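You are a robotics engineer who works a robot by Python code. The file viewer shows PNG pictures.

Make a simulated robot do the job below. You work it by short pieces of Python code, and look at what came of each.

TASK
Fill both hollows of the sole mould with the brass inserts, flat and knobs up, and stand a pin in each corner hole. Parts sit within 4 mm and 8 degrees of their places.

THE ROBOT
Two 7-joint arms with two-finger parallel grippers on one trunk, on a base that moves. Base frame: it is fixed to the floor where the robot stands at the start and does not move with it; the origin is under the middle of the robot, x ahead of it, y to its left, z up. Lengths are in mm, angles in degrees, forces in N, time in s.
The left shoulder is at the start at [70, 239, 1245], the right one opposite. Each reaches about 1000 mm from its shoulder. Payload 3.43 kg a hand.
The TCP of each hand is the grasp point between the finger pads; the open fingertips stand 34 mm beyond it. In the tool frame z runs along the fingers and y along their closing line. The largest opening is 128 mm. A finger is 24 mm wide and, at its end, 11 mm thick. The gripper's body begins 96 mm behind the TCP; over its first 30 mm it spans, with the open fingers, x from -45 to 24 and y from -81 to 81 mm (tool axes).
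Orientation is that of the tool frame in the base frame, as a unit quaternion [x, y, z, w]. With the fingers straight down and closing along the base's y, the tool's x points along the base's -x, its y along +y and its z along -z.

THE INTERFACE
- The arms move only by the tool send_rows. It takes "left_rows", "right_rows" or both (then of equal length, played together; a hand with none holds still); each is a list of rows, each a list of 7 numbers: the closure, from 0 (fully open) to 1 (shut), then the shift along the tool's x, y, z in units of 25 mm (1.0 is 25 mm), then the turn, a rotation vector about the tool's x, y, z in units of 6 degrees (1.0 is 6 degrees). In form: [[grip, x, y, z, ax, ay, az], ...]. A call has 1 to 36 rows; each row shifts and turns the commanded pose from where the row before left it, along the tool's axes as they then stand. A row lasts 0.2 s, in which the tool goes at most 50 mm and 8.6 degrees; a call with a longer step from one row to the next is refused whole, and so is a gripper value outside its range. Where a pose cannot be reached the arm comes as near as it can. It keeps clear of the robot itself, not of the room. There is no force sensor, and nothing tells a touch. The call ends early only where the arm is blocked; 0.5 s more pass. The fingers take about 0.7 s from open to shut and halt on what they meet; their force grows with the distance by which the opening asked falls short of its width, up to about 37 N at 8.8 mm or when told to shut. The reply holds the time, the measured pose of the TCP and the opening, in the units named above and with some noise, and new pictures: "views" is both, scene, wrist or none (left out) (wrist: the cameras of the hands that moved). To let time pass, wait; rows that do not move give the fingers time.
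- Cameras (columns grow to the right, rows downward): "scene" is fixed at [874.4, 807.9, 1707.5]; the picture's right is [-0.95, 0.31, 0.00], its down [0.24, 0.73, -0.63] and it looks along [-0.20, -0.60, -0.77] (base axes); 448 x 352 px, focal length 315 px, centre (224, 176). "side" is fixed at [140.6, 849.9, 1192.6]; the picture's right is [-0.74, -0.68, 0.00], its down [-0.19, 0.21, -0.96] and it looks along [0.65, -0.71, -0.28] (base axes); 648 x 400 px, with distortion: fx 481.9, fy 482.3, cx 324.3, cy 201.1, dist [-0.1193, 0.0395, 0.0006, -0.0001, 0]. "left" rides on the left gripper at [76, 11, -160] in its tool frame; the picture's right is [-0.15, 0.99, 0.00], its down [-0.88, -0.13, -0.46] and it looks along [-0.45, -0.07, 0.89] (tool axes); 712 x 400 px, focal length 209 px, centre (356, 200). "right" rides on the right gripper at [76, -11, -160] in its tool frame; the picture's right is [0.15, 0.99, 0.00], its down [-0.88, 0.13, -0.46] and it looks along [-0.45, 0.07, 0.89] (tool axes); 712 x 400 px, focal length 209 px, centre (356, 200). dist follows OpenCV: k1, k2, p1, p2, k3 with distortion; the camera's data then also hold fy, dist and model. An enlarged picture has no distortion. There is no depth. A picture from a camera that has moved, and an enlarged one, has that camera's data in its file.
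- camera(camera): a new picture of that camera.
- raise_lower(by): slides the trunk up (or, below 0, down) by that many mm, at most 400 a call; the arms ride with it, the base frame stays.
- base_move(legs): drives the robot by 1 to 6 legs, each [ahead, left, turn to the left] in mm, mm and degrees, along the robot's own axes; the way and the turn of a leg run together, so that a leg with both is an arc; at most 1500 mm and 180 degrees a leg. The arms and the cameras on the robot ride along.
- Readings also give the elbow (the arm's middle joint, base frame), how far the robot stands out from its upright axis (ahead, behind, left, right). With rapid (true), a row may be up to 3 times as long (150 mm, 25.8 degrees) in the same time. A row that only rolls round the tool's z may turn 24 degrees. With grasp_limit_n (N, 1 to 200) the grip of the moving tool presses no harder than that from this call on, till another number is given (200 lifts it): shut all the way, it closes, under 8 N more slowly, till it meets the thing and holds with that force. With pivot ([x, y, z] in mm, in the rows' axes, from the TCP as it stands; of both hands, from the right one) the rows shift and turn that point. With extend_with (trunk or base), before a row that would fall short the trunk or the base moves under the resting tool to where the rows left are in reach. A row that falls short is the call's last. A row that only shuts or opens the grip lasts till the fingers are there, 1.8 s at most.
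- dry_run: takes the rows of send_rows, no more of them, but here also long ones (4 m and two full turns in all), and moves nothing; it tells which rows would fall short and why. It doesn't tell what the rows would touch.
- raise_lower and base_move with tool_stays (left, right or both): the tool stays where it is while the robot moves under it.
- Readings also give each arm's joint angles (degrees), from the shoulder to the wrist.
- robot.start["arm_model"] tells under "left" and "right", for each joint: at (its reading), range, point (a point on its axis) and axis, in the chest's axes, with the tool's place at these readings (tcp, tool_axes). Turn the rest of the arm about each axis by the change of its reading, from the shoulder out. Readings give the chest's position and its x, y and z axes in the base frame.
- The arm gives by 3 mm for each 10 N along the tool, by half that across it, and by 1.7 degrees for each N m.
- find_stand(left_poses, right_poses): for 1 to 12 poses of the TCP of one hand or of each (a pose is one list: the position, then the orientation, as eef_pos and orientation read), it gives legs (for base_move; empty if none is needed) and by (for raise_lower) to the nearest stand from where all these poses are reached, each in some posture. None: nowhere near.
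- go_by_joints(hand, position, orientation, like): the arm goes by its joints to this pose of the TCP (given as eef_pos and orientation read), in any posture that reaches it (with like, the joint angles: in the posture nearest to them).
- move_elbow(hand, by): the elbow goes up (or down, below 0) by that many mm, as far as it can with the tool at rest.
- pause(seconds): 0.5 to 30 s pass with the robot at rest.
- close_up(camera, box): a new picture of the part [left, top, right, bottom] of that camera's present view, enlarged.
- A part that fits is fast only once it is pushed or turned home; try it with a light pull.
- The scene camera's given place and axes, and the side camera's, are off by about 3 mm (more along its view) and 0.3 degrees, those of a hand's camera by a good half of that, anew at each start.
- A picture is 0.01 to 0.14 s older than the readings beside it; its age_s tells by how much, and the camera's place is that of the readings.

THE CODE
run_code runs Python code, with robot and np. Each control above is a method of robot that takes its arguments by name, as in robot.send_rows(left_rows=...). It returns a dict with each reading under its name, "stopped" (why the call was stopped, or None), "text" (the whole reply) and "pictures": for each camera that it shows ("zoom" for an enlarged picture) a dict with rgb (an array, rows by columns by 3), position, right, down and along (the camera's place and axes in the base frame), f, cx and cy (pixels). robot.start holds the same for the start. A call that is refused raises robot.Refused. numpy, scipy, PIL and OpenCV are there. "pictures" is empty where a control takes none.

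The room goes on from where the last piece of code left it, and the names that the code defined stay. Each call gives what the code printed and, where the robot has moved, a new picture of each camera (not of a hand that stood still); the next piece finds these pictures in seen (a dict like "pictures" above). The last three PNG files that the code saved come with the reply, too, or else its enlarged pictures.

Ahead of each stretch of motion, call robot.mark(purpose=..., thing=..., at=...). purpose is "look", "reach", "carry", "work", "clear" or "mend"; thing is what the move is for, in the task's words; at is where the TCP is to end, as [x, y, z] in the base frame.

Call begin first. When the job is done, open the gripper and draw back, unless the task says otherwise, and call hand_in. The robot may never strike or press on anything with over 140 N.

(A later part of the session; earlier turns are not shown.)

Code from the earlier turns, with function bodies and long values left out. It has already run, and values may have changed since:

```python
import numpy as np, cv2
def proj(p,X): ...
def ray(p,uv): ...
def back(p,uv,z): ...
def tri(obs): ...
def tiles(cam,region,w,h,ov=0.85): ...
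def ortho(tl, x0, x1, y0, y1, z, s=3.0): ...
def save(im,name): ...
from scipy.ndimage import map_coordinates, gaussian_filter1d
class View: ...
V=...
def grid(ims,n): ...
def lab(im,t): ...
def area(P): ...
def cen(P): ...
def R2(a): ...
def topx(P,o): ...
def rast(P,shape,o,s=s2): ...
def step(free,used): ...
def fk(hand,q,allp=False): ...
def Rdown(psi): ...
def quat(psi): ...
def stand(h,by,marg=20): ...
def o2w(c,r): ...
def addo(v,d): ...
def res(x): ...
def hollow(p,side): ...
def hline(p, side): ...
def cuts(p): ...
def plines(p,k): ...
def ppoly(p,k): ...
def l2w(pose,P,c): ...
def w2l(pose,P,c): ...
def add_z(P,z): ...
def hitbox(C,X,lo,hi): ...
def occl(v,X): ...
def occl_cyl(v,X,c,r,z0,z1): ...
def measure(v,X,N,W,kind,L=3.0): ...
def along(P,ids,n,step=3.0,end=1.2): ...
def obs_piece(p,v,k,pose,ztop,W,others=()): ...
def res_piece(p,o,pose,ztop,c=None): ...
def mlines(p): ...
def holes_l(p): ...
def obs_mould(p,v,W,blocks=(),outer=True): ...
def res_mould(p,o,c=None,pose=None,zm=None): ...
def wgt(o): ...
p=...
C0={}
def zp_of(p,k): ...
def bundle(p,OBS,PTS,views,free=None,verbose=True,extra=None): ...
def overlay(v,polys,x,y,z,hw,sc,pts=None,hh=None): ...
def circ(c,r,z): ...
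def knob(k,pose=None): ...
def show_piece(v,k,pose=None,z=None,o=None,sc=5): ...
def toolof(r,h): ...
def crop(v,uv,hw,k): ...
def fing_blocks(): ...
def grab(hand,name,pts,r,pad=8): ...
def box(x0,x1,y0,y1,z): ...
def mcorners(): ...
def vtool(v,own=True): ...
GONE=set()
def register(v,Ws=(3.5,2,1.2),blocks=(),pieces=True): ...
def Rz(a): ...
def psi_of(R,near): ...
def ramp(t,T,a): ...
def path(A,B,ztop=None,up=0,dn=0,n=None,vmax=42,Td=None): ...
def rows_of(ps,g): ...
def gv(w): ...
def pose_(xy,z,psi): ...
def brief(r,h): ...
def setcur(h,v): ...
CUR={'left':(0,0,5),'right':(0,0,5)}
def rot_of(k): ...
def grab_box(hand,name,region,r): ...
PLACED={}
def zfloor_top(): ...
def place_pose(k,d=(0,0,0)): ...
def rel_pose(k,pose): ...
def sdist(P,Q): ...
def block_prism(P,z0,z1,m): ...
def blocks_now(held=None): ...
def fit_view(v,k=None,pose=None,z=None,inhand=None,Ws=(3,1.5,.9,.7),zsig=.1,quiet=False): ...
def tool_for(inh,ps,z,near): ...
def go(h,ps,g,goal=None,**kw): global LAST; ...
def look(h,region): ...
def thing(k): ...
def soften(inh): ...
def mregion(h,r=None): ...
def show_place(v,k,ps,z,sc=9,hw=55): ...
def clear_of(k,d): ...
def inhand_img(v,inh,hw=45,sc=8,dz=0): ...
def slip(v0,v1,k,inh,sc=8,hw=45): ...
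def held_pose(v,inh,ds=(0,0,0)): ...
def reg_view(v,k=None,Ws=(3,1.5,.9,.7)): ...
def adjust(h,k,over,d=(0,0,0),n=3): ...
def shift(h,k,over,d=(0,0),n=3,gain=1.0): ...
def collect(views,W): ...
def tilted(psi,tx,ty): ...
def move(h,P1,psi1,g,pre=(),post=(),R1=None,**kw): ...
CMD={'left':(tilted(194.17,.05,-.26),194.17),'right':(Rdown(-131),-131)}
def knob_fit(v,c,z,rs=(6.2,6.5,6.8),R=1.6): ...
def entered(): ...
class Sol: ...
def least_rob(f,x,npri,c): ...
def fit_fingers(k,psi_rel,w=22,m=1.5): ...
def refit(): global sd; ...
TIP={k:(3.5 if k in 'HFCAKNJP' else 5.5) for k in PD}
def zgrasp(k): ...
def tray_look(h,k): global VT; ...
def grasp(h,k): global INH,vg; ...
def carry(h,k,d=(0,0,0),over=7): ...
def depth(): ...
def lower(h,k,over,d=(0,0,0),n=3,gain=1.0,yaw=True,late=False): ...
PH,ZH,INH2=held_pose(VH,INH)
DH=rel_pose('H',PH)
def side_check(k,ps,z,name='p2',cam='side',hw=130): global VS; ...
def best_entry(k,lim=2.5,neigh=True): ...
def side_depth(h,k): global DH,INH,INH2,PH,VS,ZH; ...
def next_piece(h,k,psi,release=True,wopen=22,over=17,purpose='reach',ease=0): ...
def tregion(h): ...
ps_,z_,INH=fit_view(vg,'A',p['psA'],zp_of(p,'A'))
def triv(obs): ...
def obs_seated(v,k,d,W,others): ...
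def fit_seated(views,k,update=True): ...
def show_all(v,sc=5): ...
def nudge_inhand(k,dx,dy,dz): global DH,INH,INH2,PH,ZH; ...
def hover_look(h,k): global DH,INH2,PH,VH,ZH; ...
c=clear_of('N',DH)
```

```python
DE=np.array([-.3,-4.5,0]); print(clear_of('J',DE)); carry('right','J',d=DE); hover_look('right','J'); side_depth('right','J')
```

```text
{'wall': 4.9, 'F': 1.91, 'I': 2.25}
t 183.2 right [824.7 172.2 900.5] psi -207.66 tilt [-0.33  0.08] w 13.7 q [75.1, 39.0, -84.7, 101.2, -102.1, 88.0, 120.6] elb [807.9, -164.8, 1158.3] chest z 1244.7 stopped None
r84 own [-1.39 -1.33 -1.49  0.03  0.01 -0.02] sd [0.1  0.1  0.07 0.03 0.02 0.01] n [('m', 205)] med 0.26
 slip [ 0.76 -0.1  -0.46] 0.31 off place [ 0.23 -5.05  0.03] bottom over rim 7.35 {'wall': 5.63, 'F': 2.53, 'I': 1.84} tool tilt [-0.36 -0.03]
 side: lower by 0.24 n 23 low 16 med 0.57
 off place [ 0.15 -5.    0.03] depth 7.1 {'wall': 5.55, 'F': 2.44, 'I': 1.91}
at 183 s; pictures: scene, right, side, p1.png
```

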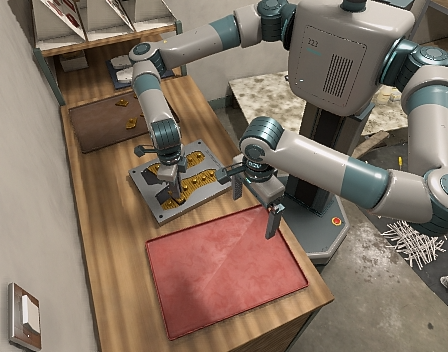

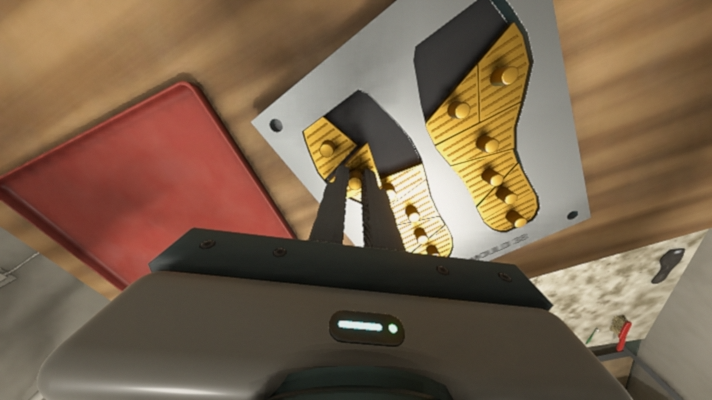

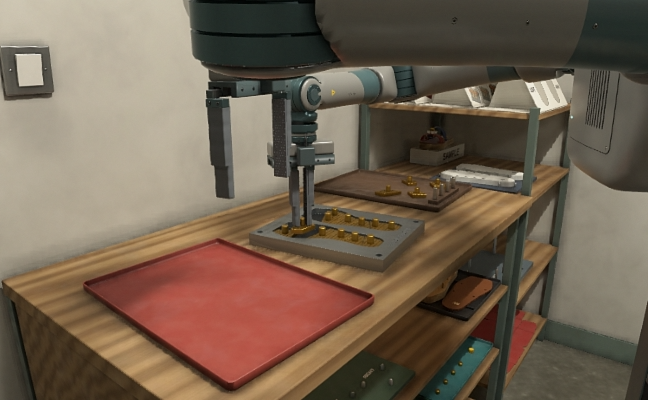

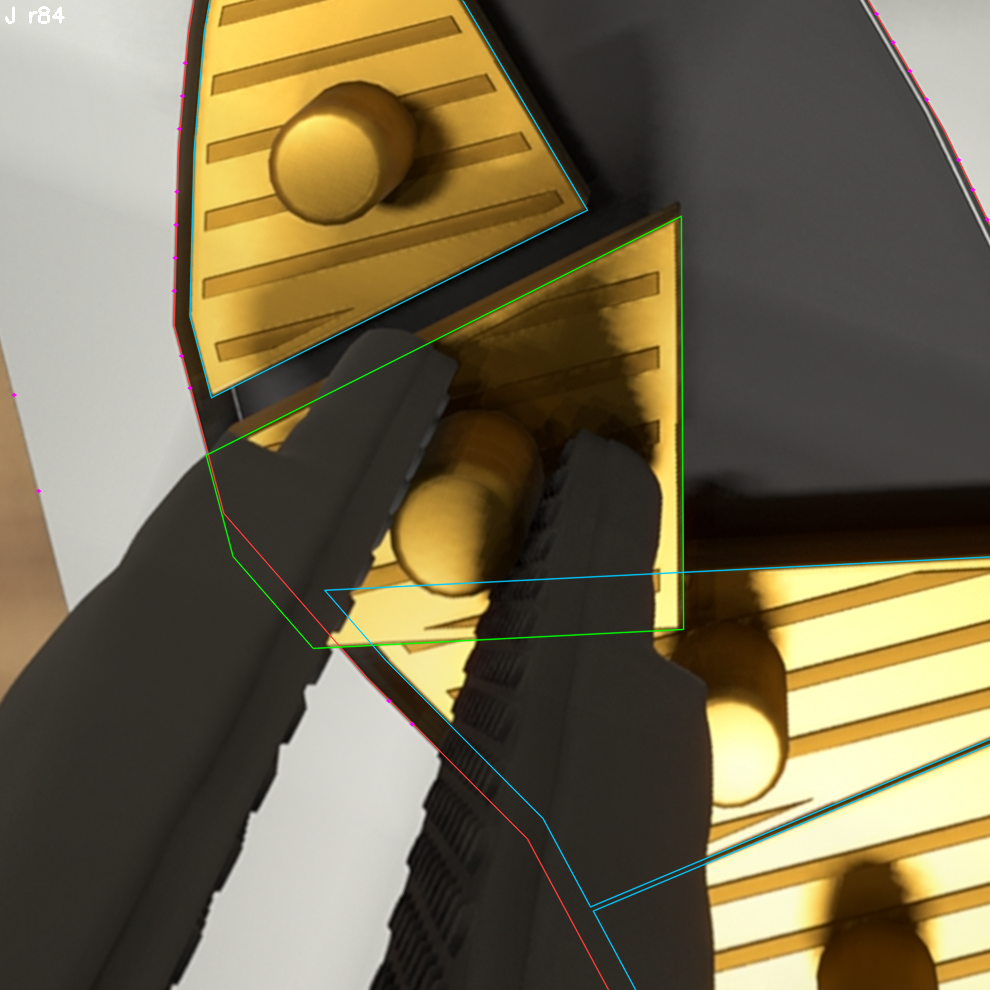

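```python
lower('right','J',-6.5,d=(-.7,-5,0))
if depth()<-5: lower('right','J',-14.2,d=(-.9,.5,0),n=3,yaw=True)
```

```text
t 184.3 right [823.8 171.7 886.4] psi -207.66 tilt [-0.33  0.08] w 13.7 q [73.9, 39.0, -85.2, 100.9, -103.2, 87.0, 120.5] elb [804.3, -166.1, 1147.4] chest z 1244.7 stopped None
r85 own [-1.63 -1.18 -0.67  0.07 -0.   -0.  ] sd [0.09 0.09 0.06 0.02 0.02 0.01] n [('m', 197)] med 0.34
 slip [ 0.73 -0.11 -0.41] 0.3 off place [-1.23 -5.83  0.04] bottom over rim -6.65 {'wall': 5.66, 'F': 1.25, 'I': 3.43} tool tilt [-0.37 -0.04]
 asked [ -0.82  -0.21 -13.6 ] 0 error [-0.31 -0.93 -0.15]
t 185.3 right [822.9 178.5 880. ] psi -207.77 tilt [-0.22  0.05] w 13.7 q [73.4, 38.0, -85.4, 99.9, -103.8, 86.7, 120.6] elb [804.6, -160.7, 1144.5] chest z 1244.7 stopped None
r86 own [-2.38 -1.2  -1.43 -0.05 -0.06 -0.05] sd [0.08 0.08 0.07 0.02 0.02 0.01] n [('m', 189)] med 0.39
 slip [ 0.71 -0.11 -0.44] 0.31 off place [-0.42  0.35  0.01] bottom over rim -13.44 {'wall': 0.52, 'F': 0.84, 'I': 1.32} tool tilt [-0.26 -0.08]
 asked [-1.24  6.22 -7.55] 0 error [ 0.44 -0.    0.77]
at 185 s; pictures: scene, right, side, p1.png
```

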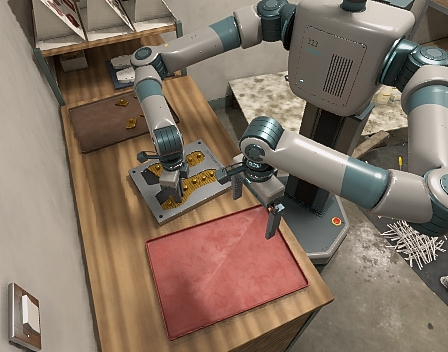

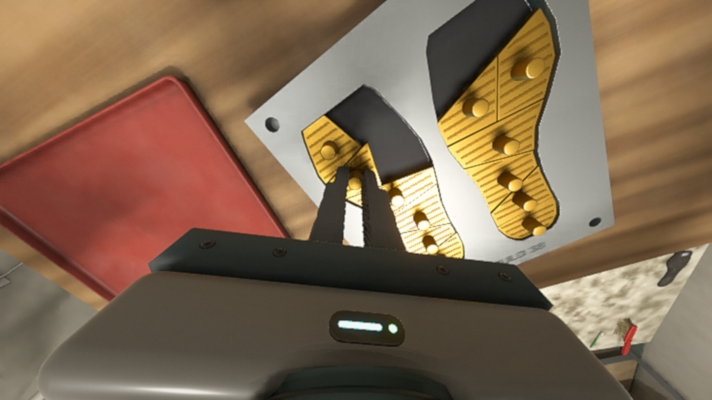

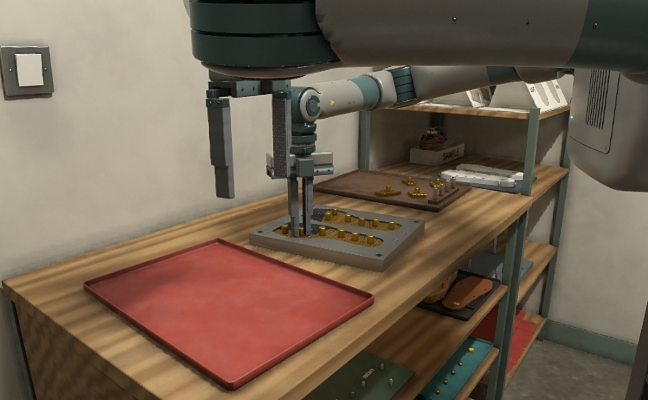

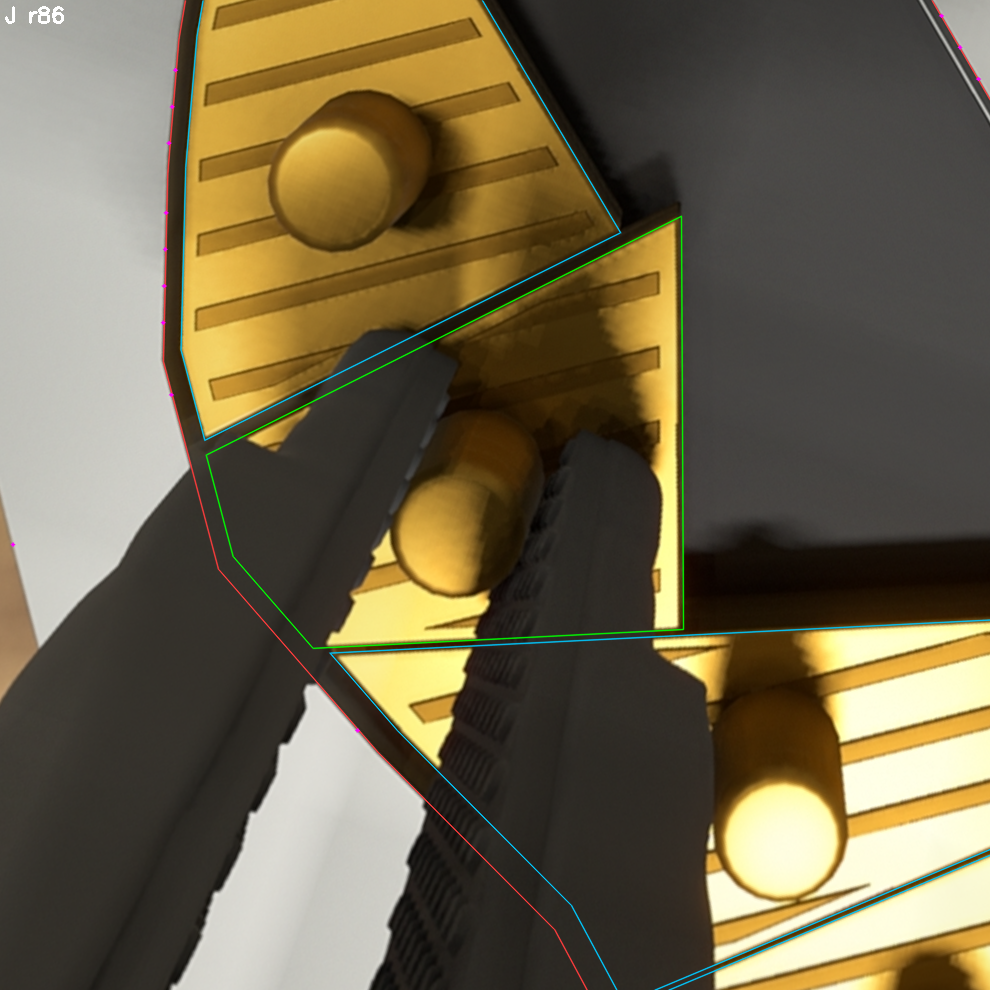

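```python
import inspect
import types
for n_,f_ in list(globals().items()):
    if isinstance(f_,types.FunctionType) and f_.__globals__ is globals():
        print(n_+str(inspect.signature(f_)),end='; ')
print()
print({k:np.round(v,2).tolist() for k,v in PLACED.items()}); print(DH,depth(),GONE,TIP)
for k in 'PMLO': print(k,np.round(p['ps'+k],2),np.round(knob(k),1),np.round(C0[k],1))
print([ (a,type(getattr(VH,a)).__name__) for a in VH.__dict__]); print([m for m in dir(VH) if not m.startswith('_')]); print(list(V.keys()))
```

```text
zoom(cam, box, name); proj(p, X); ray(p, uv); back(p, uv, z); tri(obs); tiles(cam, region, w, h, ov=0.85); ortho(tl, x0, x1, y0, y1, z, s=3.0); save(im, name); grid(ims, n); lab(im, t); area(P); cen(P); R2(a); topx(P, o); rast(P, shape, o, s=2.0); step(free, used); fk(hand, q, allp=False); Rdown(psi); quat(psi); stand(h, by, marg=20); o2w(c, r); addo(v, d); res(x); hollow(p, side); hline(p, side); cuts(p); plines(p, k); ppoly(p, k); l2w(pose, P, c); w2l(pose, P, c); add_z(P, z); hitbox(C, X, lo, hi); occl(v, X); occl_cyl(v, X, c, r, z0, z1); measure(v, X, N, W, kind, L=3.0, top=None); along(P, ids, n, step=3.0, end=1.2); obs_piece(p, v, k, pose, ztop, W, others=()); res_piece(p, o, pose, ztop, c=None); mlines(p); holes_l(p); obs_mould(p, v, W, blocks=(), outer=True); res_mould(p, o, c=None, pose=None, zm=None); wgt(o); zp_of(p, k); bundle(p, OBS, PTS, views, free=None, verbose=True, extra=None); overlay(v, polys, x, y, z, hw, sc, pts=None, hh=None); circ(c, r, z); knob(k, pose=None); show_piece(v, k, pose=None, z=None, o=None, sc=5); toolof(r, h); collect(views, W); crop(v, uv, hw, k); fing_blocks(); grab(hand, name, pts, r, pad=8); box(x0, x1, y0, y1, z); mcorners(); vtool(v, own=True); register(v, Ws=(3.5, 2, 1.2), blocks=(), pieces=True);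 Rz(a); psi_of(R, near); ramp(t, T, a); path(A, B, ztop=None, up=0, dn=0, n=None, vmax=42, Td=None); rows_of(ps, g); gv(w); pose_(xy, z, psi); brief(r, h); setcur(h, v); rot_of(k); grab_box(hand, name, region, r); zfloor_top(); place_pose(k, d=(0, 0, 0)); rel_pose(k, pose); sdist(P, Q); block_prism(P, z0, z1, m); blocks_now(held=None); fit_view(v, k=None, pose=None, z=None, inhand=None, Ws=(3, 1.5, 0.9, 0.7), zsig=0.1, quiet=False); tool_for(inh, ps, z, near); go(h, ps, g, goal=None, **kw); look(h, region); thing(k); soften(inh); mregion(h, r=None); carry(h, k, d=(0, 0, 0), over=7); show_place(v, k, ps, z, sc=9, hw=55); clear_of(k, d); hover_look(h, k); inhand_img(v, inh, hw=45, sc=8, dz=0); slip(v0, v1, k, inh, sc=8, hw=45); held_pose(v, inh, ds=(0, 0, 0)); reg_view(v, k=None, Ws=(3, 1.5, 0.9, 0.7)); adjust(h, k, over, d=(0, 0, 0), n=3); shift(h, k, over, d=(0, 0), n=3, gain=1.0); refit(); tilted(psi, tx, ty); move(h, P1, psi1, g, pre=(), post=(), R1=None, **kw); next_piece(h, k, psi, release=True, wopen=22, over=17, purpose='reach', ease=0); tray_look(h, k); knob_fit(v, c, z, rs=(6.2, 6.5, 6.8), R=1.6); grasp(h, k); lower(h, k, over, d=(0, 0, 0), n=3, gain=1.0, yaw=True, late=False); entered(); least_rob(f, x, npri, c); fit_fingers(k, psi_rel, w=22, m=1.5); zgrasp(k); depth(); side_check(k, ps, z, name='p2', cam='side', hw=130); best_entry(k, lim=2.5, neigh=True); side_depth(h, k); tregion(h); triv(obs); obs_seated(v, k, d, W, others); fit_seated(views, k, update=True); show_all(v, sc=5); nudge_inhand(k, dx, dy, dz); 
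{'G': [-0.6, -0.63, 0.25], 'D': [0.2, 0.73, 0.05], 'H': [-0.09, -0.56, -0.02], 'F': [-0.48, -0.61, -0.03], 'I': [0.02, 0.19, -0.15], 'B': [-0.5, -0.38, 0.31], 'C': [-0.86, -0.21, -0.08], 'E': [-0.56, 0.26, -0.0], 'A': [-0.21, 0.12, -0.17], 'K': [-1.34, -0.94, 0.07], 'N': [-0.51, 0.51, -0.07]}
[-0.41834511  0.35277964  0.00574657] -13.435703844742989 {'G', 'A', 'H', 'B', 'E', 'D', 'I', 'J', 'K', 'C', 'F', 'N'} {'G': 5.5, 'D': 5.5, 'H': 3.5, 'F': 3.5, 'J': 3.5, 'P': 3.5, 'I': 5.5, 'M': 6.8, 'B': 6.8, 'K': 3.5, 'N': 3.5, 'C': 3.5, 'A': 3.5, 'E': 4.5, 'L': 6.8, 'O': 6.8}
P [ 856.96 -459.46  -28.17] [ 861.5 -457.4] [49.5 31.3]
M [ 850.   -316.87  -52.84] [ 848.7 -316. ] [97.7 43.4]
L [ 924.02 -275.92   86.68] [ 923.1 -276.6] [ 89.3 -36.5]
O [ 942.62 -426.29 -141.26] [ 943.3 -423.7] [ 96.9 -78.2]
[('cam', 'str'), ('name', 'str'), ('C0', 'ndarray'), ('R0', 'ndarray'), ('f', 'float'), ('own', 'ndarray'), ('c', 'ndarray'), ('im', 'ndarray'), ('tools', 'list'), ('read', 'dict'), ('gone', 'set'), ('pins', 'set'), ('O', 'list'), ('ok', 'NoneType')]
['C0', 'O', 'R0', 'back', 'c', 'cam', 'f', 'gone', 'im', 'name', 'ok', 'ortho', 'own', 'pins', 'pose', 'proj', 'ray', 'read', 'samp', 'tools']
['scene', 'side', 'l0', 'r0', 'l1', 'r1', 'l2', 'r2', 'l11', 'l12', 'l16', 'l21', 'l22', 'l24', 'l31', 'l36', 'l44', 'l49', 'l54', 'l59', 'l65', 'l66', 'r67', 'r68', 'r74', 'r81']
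at 185 s; pictures: none, as the robot has not moved
```

```python
PLACED['J']=DH.copy(); V[VH.name]=VH
for k in 'OPML':
    try: print(k,best_entry(k,2.5))
    except Exception as e: print(k,e)
a=robot.camera(camera='scene')['pictures']['scene']['rgb']; b=robot.camera(camera='side')['pictures']['side']['rgb']; c=robot.camera(camera='right')['pictures']['right']['rgb']
save(cv2.resize(a,None,fx=2,fy=2),'p1'); save(np.vstack([np.pad(b,((0,0),(0,64),(0,0))),c]),'p2'); save(show_all(VH,4),'p3')
print(CUR['right'][0],CUR['right'][2],CMD['right'][1],[ (k,rot_of(k)) for k in 'OPML'])
```

```text
entry O (np.float64(1.3670294145922166), np.float64(-0.5), np.float64(2.5), {'wall': 1.52, 'E': 1.78, 'A': 1.56})
O [-0.5  2.5  0. ]
entry P (np.float64(1.0287867965644035), np.float64(-0.25), np.float64(0.25), {'wall': 1.22, 'F': 1.05, 'J': 1.05})
P [-0.25  0.25  0.  ]
entry M (np.float64(1.0250000000000001), np.float64(-0.25), np.float64(0.0), {'wall': 1.09, 'I': 1.04, 'J': 1.08})
M [-0.25  0.    0.  ]
entry L (np.float64(1.02), np.float64(0.0), np.float64(0.0), {'wall': 1.02, 'A': 1.08})
L [0. 0. 0.]
[824.30198703 178.38567232 879.8139346 ] -207.64909683601334 -207.82958612342705 [('O', np.float64(155.53947602452888)), ('P', np.float64(42.44774087706372)), ('M', np.float64(67.1134726159541)), ('L', np.float64(-72.40082561837278))]
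at 185 s; pictures: p1.png, p2.png, p3.png
```

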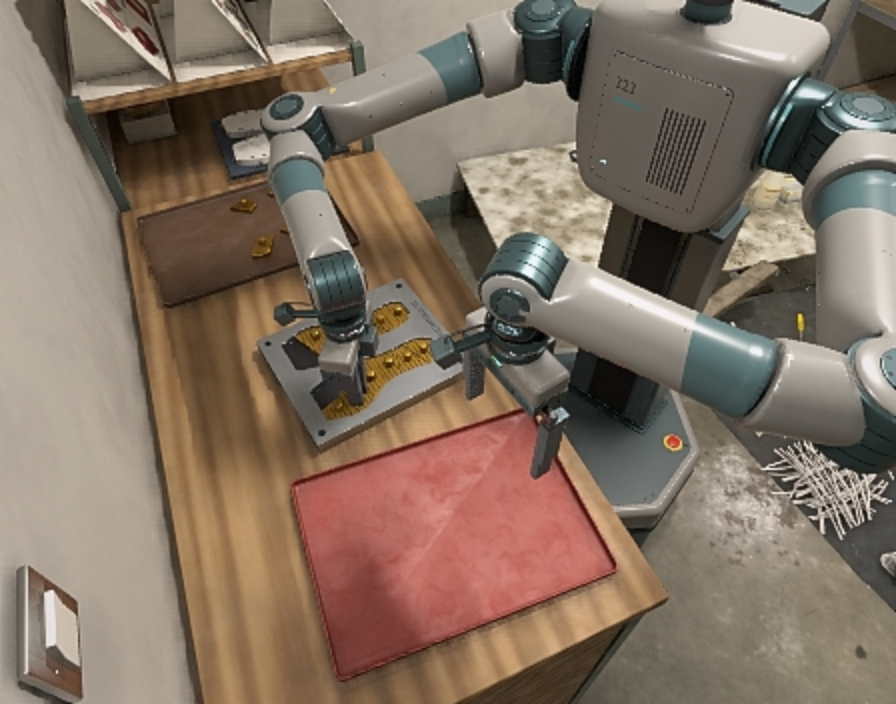

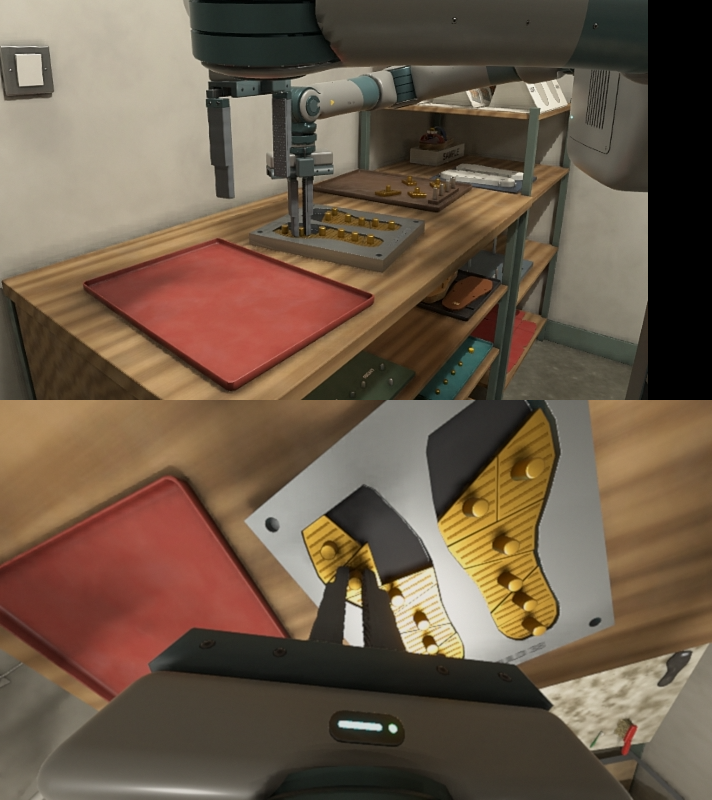

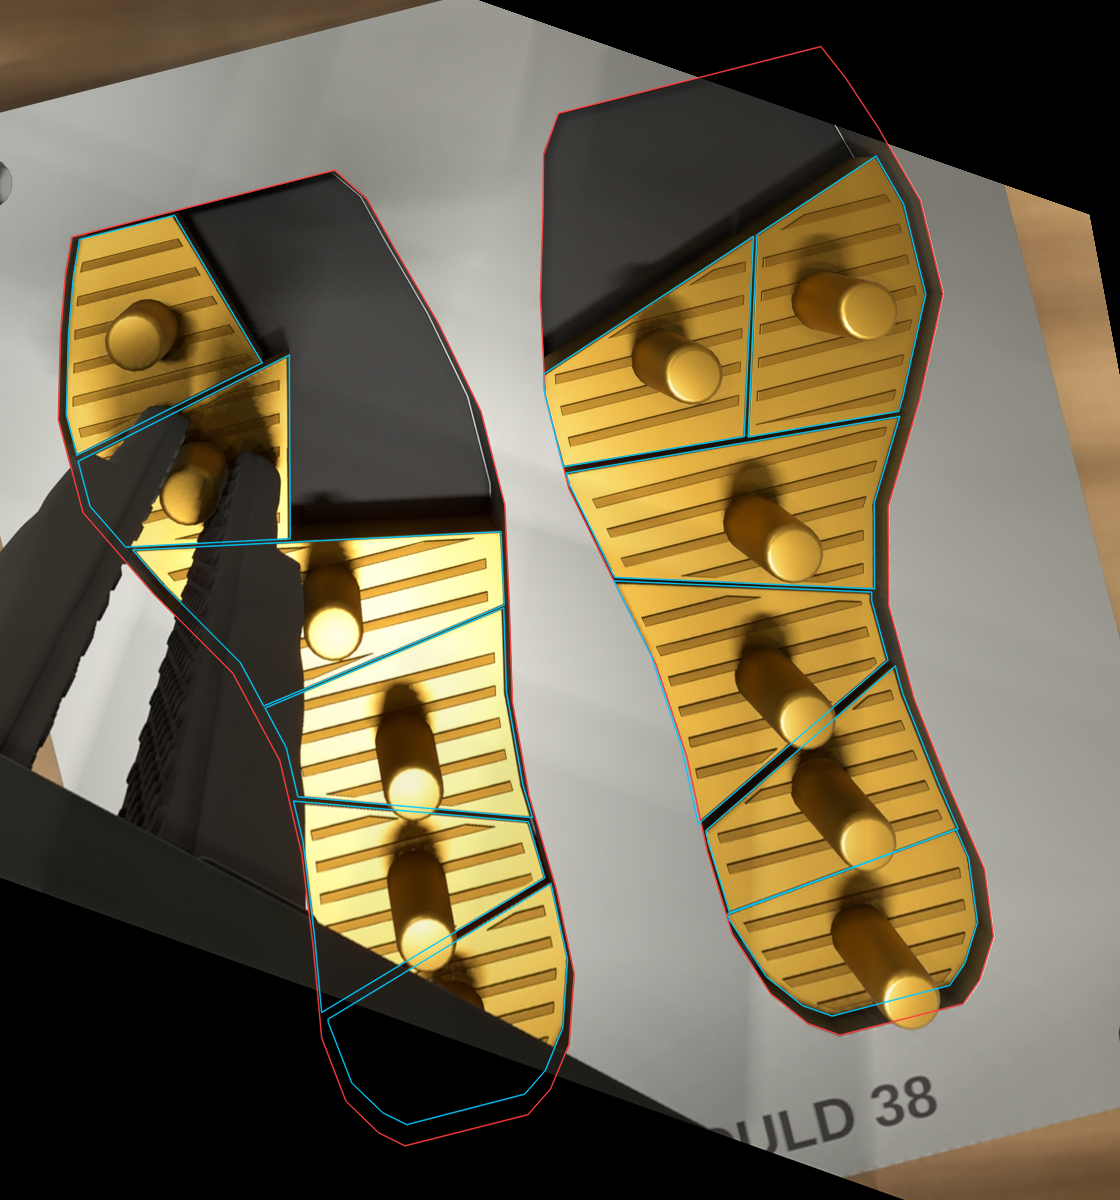

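```python
pc=robot.camera(camera='scene')['pictures']['scene']
for uv in [(60,110),(80,230),(100,350)]: print(np.round(back(pc,np.array(uv,float),820)))
print(knob('O'),[ (j,np.round(np.linalg.norm(knob(j)-knob('O')))) for j in 'PML'])
```

```text
[1214. -467.  820.]
[1153.  184.  820.]
[1119.  555.  820.]
[ 943.34216252 -423.74225913] [('P', np.float64(89.0)), ('M', np.float64(143.0)), ('L', np.float64(149.0))]
at 185 s; pictures: none, as the robot has not moved
```

```python
next_piece('right','O',-180); tray_look('right','O'); save(show_piece(VT,'O',sc=7),'p1')
```

```text
t 185.9 right [823.3 179.3 878.7] psi -207.77 tilt [-0.25 -0.06] w 21.7 q [73.4, 37.8, -85.4, 99.6, -103.8, 86.6, 120.5] elb [806.6, -157.4, 1141.9] chest z 1244.7 stopped None
t 190.9 right [ 942.5 -424.2  890.1] psi -180.11 tilt [-0.11 -0.11] w 29.9 q [61.3, 91.6, -81.8, 79.4, -85.3, 70.0, 18.3] elb [628.6, -489.8, 1243.7] chest z 1246.8 stopped None
r87 own [-0.36 -0.98 -2.25  0.02  0.04 -0.12] sd [0.32 0.34 0.24 0.08 0.08 0.03] n [('P', 3), ('M', 3), ('L', 45), ('O', 21)] med 0.63
 tool [ 942.04 -423.22  889.64] knob off [ 1.36 -0.47] psi -180.17 cmd -180 tilt [-0.13 -0.1 ]
at 191 s; pictures: scene, right, side, p1.png
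```

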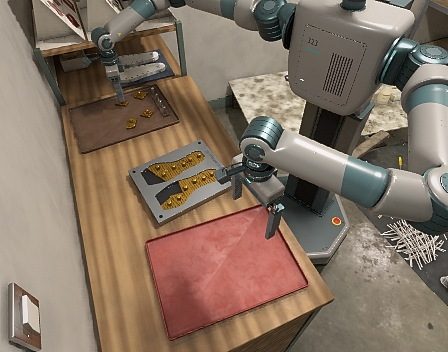

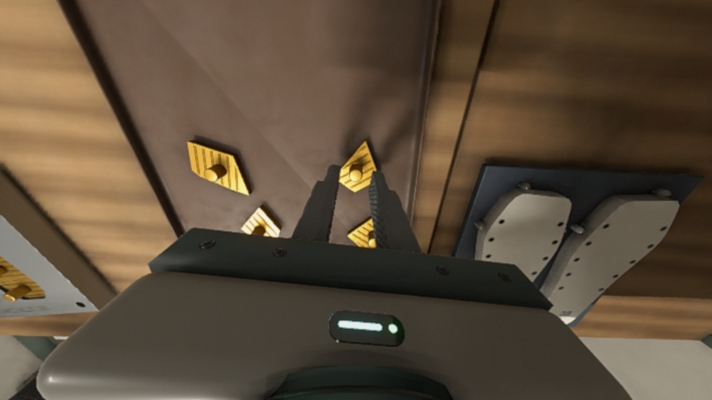

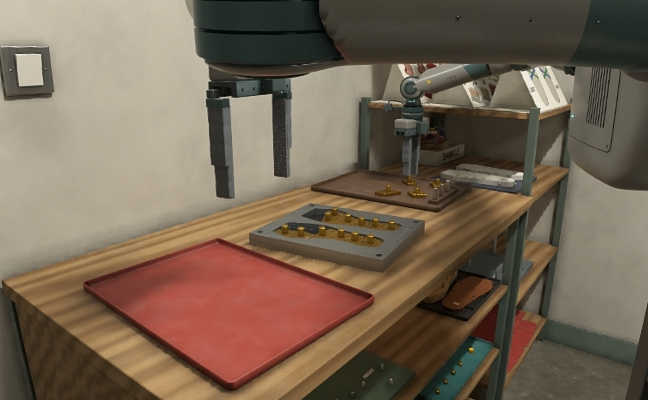

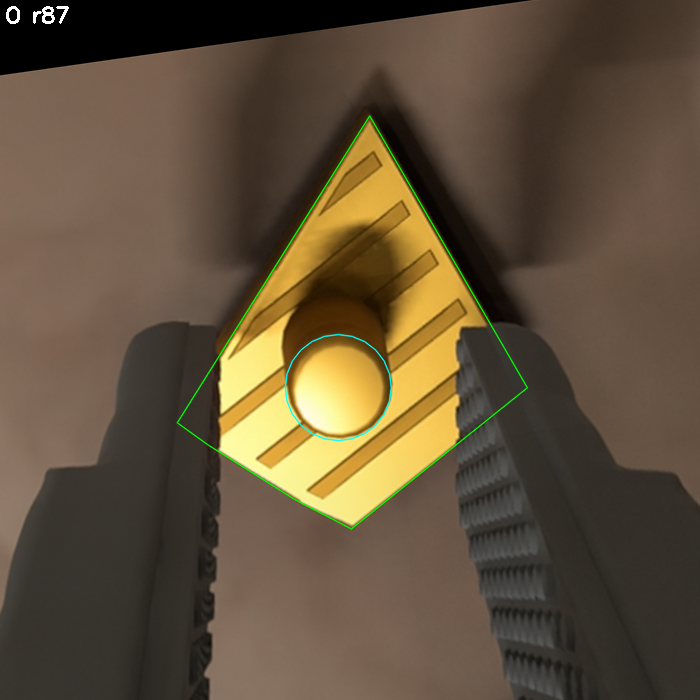

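```python
grasp('right','O')
```

```text
knob fit 0.83 -0.2 -0.1 6.2
t 192.4 right [ 944.8 -422.5  873.3] psi -180.11 tilt [-0.23  0.  ] w 13.4 q [60.0, 90.5, -82.6, 78.1, -84.8, 68.0, 17.9] elb [634.4, -485.1, 1233.4] chest z 1246.8 stopped None
r88 own [-1.07  0.88 -0.45  0.12  0.07 -0.08] sd [0.37 0.46 0.38 0.09 0.1  0.07] n [('M', 2), ('L', 47)] med 0.28
 piece O shift [-0.37  0.83  0.87  0.  ] sd [0.31 0.22 0.7  0.1 ] z 832.16 [(14, 1, 0.0), (28, 4, 0.02)]
 in hand [-1.44  2.76 41.2 ] [ 3.665e+01 -4.100e-01 -3.000e-02]
at 192 s; pictures: scene, right, side, p2.png
```

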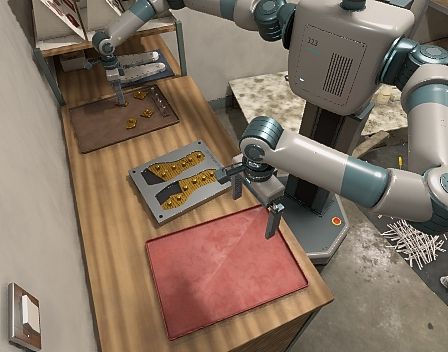

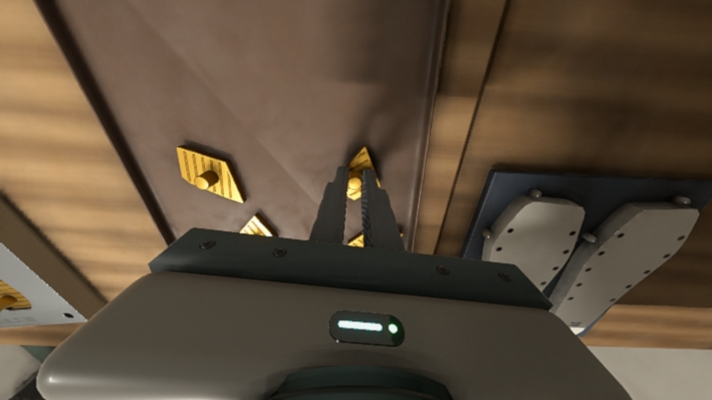

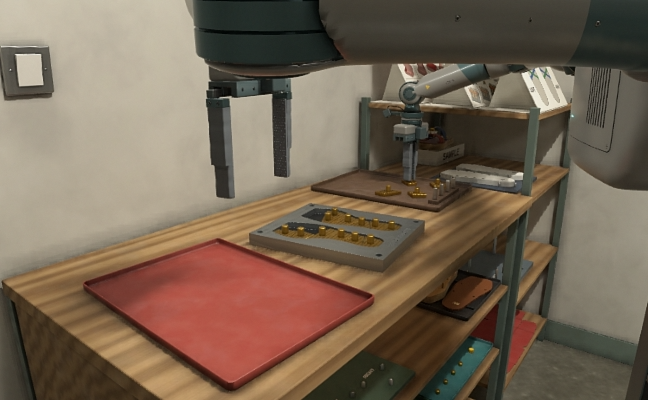

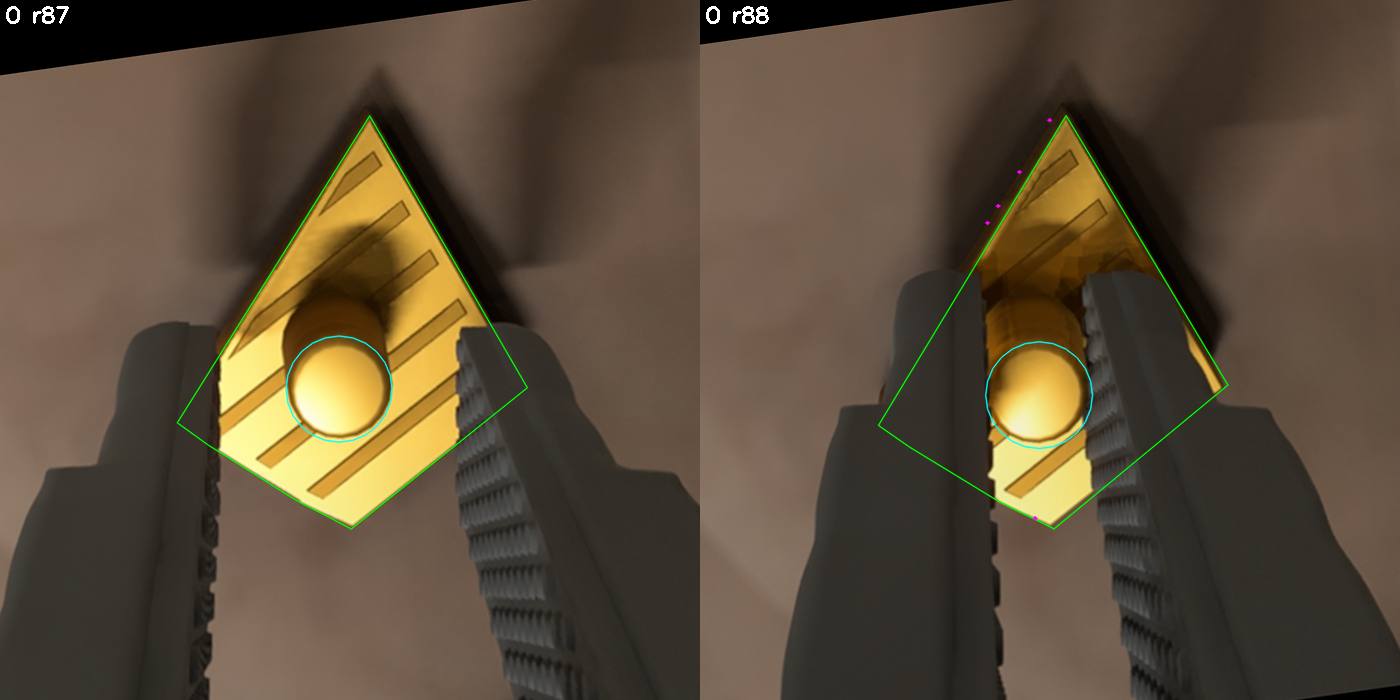

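```python
from scipy.optimize import minimize
def pat_fit(v0,v1,k,ps0,ps1,z,sc=8,hw=45,dz=False):
    """pose of piece k in view v1 from its pattern as seen in v0 (pose ps0)"""
    g=hw-(np.arange(int(2*hw*sc))+.5)/sc; Q=np.stack(np.meshgrid(g,g,indexing='ij'),-1)
    def img(v,ps,zz): return v.samp(add_z(Q@R2(ps[2]).T+ps[:2],zz))
    a=img(v0,ps0,z); b=img(v1,ps1,z)
    def brass(im):
        f=cv2.GaussianBlur(im.astype('f4'),(0,0),1.5); return ((f[...,1]-f[...,2])/(f.sum(2)+9)>.07)
    P=ppoly(p,k)[0]-C0[k]; m=np.zeros(a.shape[:2],'u1'); cv2.fillPoly(m,[np.round(np.stack([(hw-P[:,1])*sc,(hw-P[:,0])*sc],1)).astype('i4')],1)
    fm=lambda im:cv2.dilate(((~brass(im))&(cv2.erode(m,np.ones((13,13)))>0)).astype('u1'),np.ones((17,17)))>0
    m2=(cv2.dilate(m,np.ones((5,5)))>0)&~fm(a)&~fm(b)
    for v,ps in((v0,ps0),(v1,ps1)):
        X=add_z(Q.reshape(-1,2)@R2(ps[2]).T+ps[:2],z); m2&=~occl_cyl(v,X,knob(k,ps),8.3,z,z+17).reshape(m.shape)
    def feat(im):
        gg=cv2.GaussianBlur(np.log(im.astype('f4').sum(2)+30),(0,0),1.5); gx,gy=cv2.Sobel(gg,cv2.CV_32F,1,0),cv2.Sobel(gg,cv2.CV_32F,0,1); nn=cv2.GaussianBlur(np.hypot(gx,gy),(0,0),14)+.02; return gx/nn,gy/nn
    fa,fb=feat(a),feat(b); rr,cc=np.nonzero(m2); q0=Q[rr,cc]; A=np.concatenate([fa[0][rr,cc],fa[1][rr,cc]])
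    def cost(d):
        q=q0@R2(d[2]).T+d[:2]; co=[(hw-q[:,0])*sc-.5,(hw-q[:,1])*sc-.5]
        B=np.concatenate([map_coordinates(fb[0],co,order=1),map_coordinates(fb[1],co,order=1)]); return -A@B/np.linalg.norm(A)/np.linalg.norm(B)
    s=minimize(cost,np.zeros(3),method='Nelder-Mead',options=dict(initial_simplex=np.vstack([np.zeros(3),np.eye(3)*.3]),xatol=.01,fatol=1e-4))
    ps=np.array([*(ps1[:2]+R2(ps1[2])@s.x[:2]),ps1[2]+s.x[2]]); b=img(v1,ps,z)
    mix=np.dstack([a.mean(2)/a.mean(2)[m2].mean(),b.mean(2)/b.mean(2)[m2].mean(),b.mean(2)/b.mean(2)[m2].mean()])*np.where(m2,1,.4)[...,None]
    print(' pattern',np.round(s.x,2),round(-s.fun,2),m2.sum()); return ps,np.hstack([a,b,(mix*150).clip(0,255).astype('u1')])
def inh_from(v,ps,z):
    P,Rt=vtool(v); a=np.radians(ps[2]); return (Rt.T@(np.array([ps[0],ps[1],z])-P),Rt.T@[np.cos(a),np.sin(a),0],Rt.T@[0,0,1.])
k='O'; print(np.round(INH[0],2))
vg=look('right',[0,100,430,330]); ps_,z_,INH=fit_view(vg,k,p['ps'+k],zp_of(p,k)); print(np.round(INH[0],2),ps_-p['psO'])
ps2,im=pat_fit(VT,vg,k,p['psO'],ps_,z_); save(im,'p1'); print(ps2-p['psO'])
print('knob',knob_fit(vg,knob(k,ps2),z_+p['kh'][0]-.4),knob_fit(VT,knob(k),z_+p['kh'][0]-.4))
i2=inh_from(vg,ps2,z_); print(np.round(i2[0],2),np.round(np.degrees([i2[1][1],i2[2][0],i2[2][1]]),2))
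P_,Rt_=vtool(vg); print('knob in tool',Rt_.T@(add_z(knob(k,ps2),z_+10)-P_))
save(show_piece(vg,k,ps2,z_,vg.ok,sc=9),'p2')
```

```text
[-1.44  2.76 41.2 ]
r89 own [-1.1   0.83 -0.41  0.12  0.07 -0.07] sd [0.37 0.46 0.39 0.09 0.1  0.07] n [('M', 2), ('L', 47)] med 0.3
 piece O shift [-0.11  0.94 -0.08  0.  ] sd [0.58 0.39 1.89 0.1 ] z 832.16 [(14, 1, 0.0), (28, 2, 0.0)]
[-1.2   2.69 41.14] [-0.1108246   0.94310043 -0.08438699]
 pattern [-0.16 -0.26  0.45] 0.86 29888
[-0.14856017  1.2458453   0.36413899]
knob (np.float64(0.6985378160201541), np.float64(0.10000000000000142), np.float64(0.10000000000000142), 6.2) (np.float64(0.826318362993617), np.float64(1.3322676295501878e-15), np.float64(1.3322676295501878e-15), 6.2)
[-1.24  2.38 41.14] [36.25 -0.41 -0.04]
knob in tool [-0.81211689 -0.07510387 31.13649126]
at 192 s; pictures: p2.png
```

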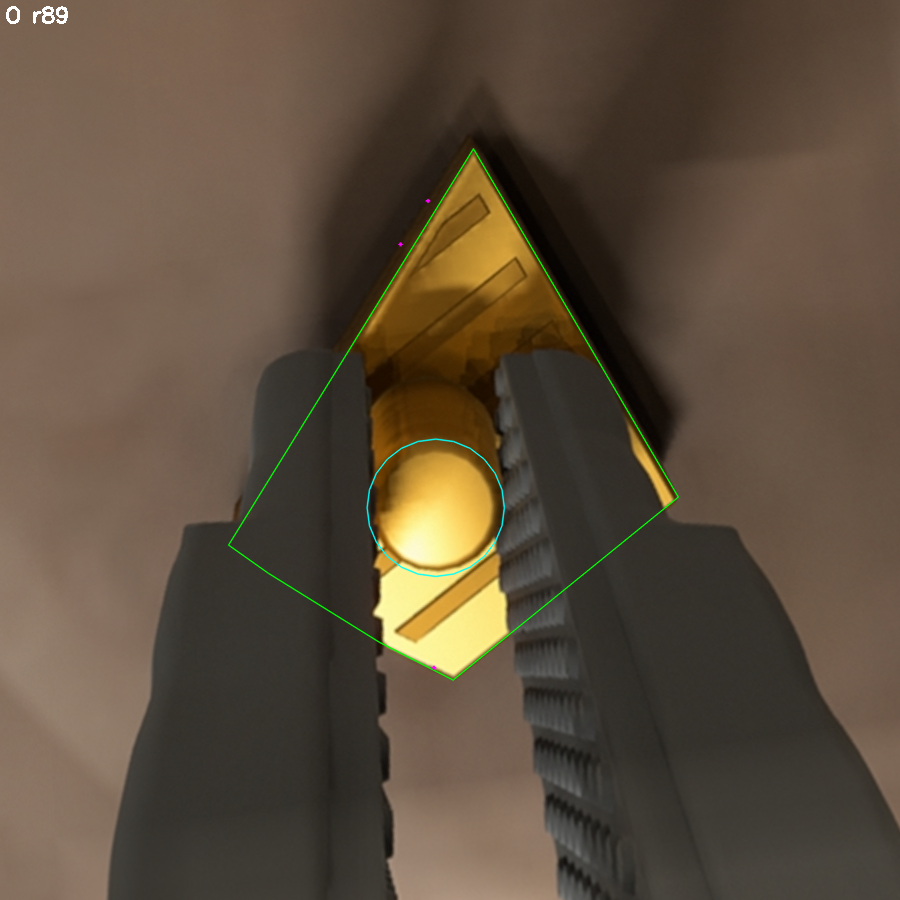

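```python
INH=i2; setcur('right',vg); DE=np.array([-0.5,2.2,0.])
carry('right','O',d=DE); hover_look('right','O'); side_depth('right','O')
```

```text
t 198.1 right [902.1  36.4 904.3] psi -24.96 tilt [-0.36 -0.04] w 13.4 q [71.2, 54.8, -78.7, 99.8, -101.2, 87.6, -79.7] elb [783.0, -284.7, 1161.6] chest z 1244.1 stopped None
r90 own [ 1.18  0.45 -1.01  0.06 -0.12 -0.04] sd [0.13 0.17 0.1  0.04 0.03 0.01] n [('m', 152)] med 0.37
 slip [ 1.04 -1.4   2.19] 0.21 off place [-0.94  2.24  0.  ] bottom over rim 6.36 {'wall': 1.96, 'E': 1.27, 'A': 1.05} tool tilt [-0.31  0.06]
 side: lower by 0.39 n 11 low 11 med 2.97
at 198 s; pictures: scene, right, side, p1.png
```

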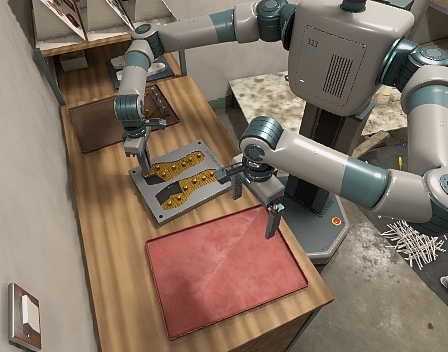

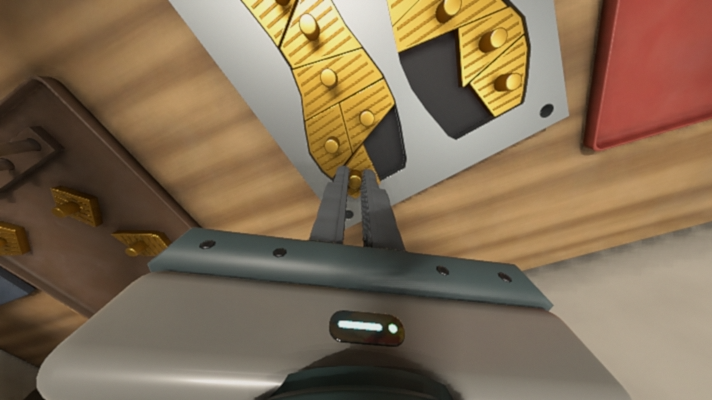

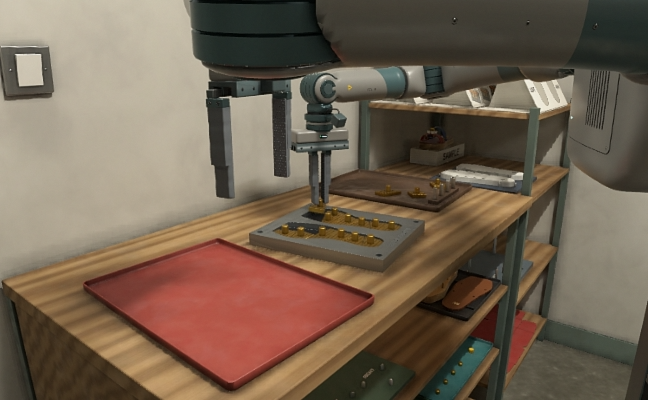

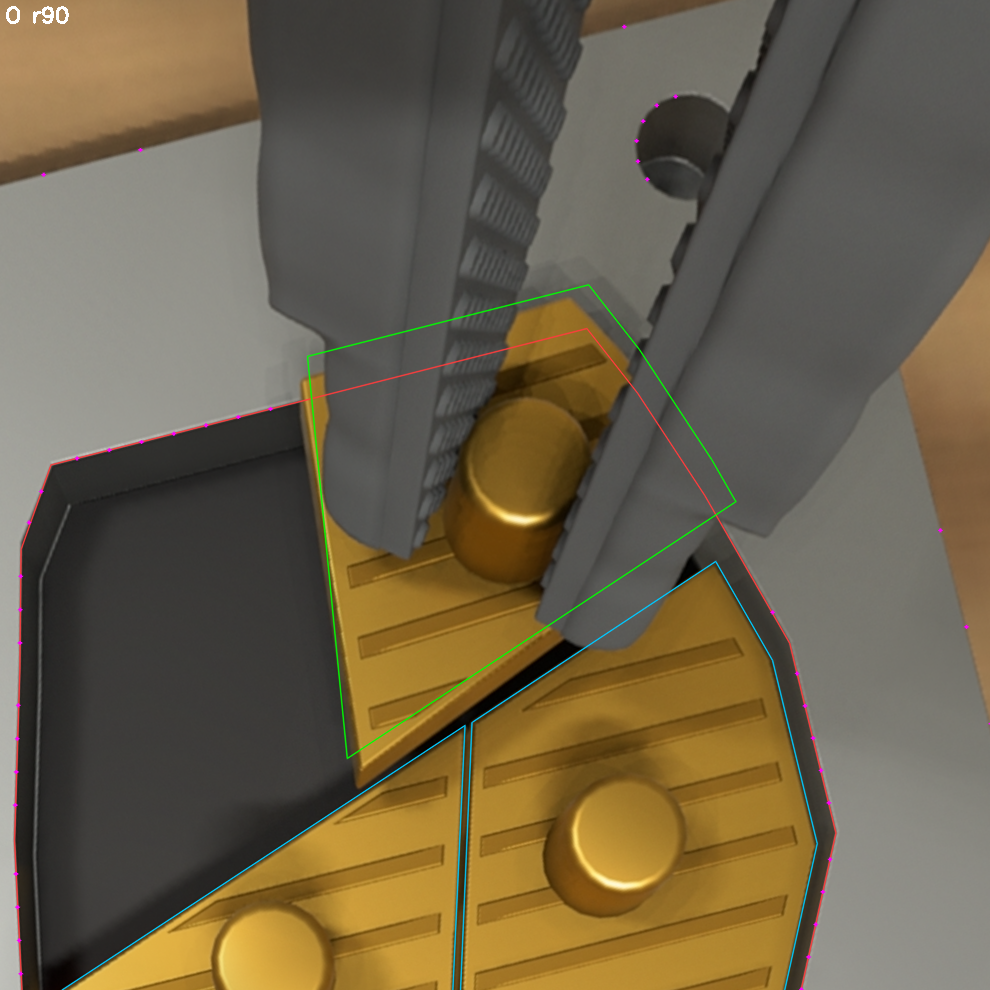

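```python
side_check('O',PH,ZH,'p2')
a,_=inhand_img(vg,INH,45,8); b,_=inhand_img(VH,INH,45,8); save(np.hstack([a,b]),'p1')
z1=robot.close_up(camera='right',box=[316,140,396,220])['pictures']['zoom']['rgb']; save(z1,'p3'); print(z1.shape)
```

```text
(400, 712, 3)
at 198 s; pictures: p2.png, p1.png, p3.png
```

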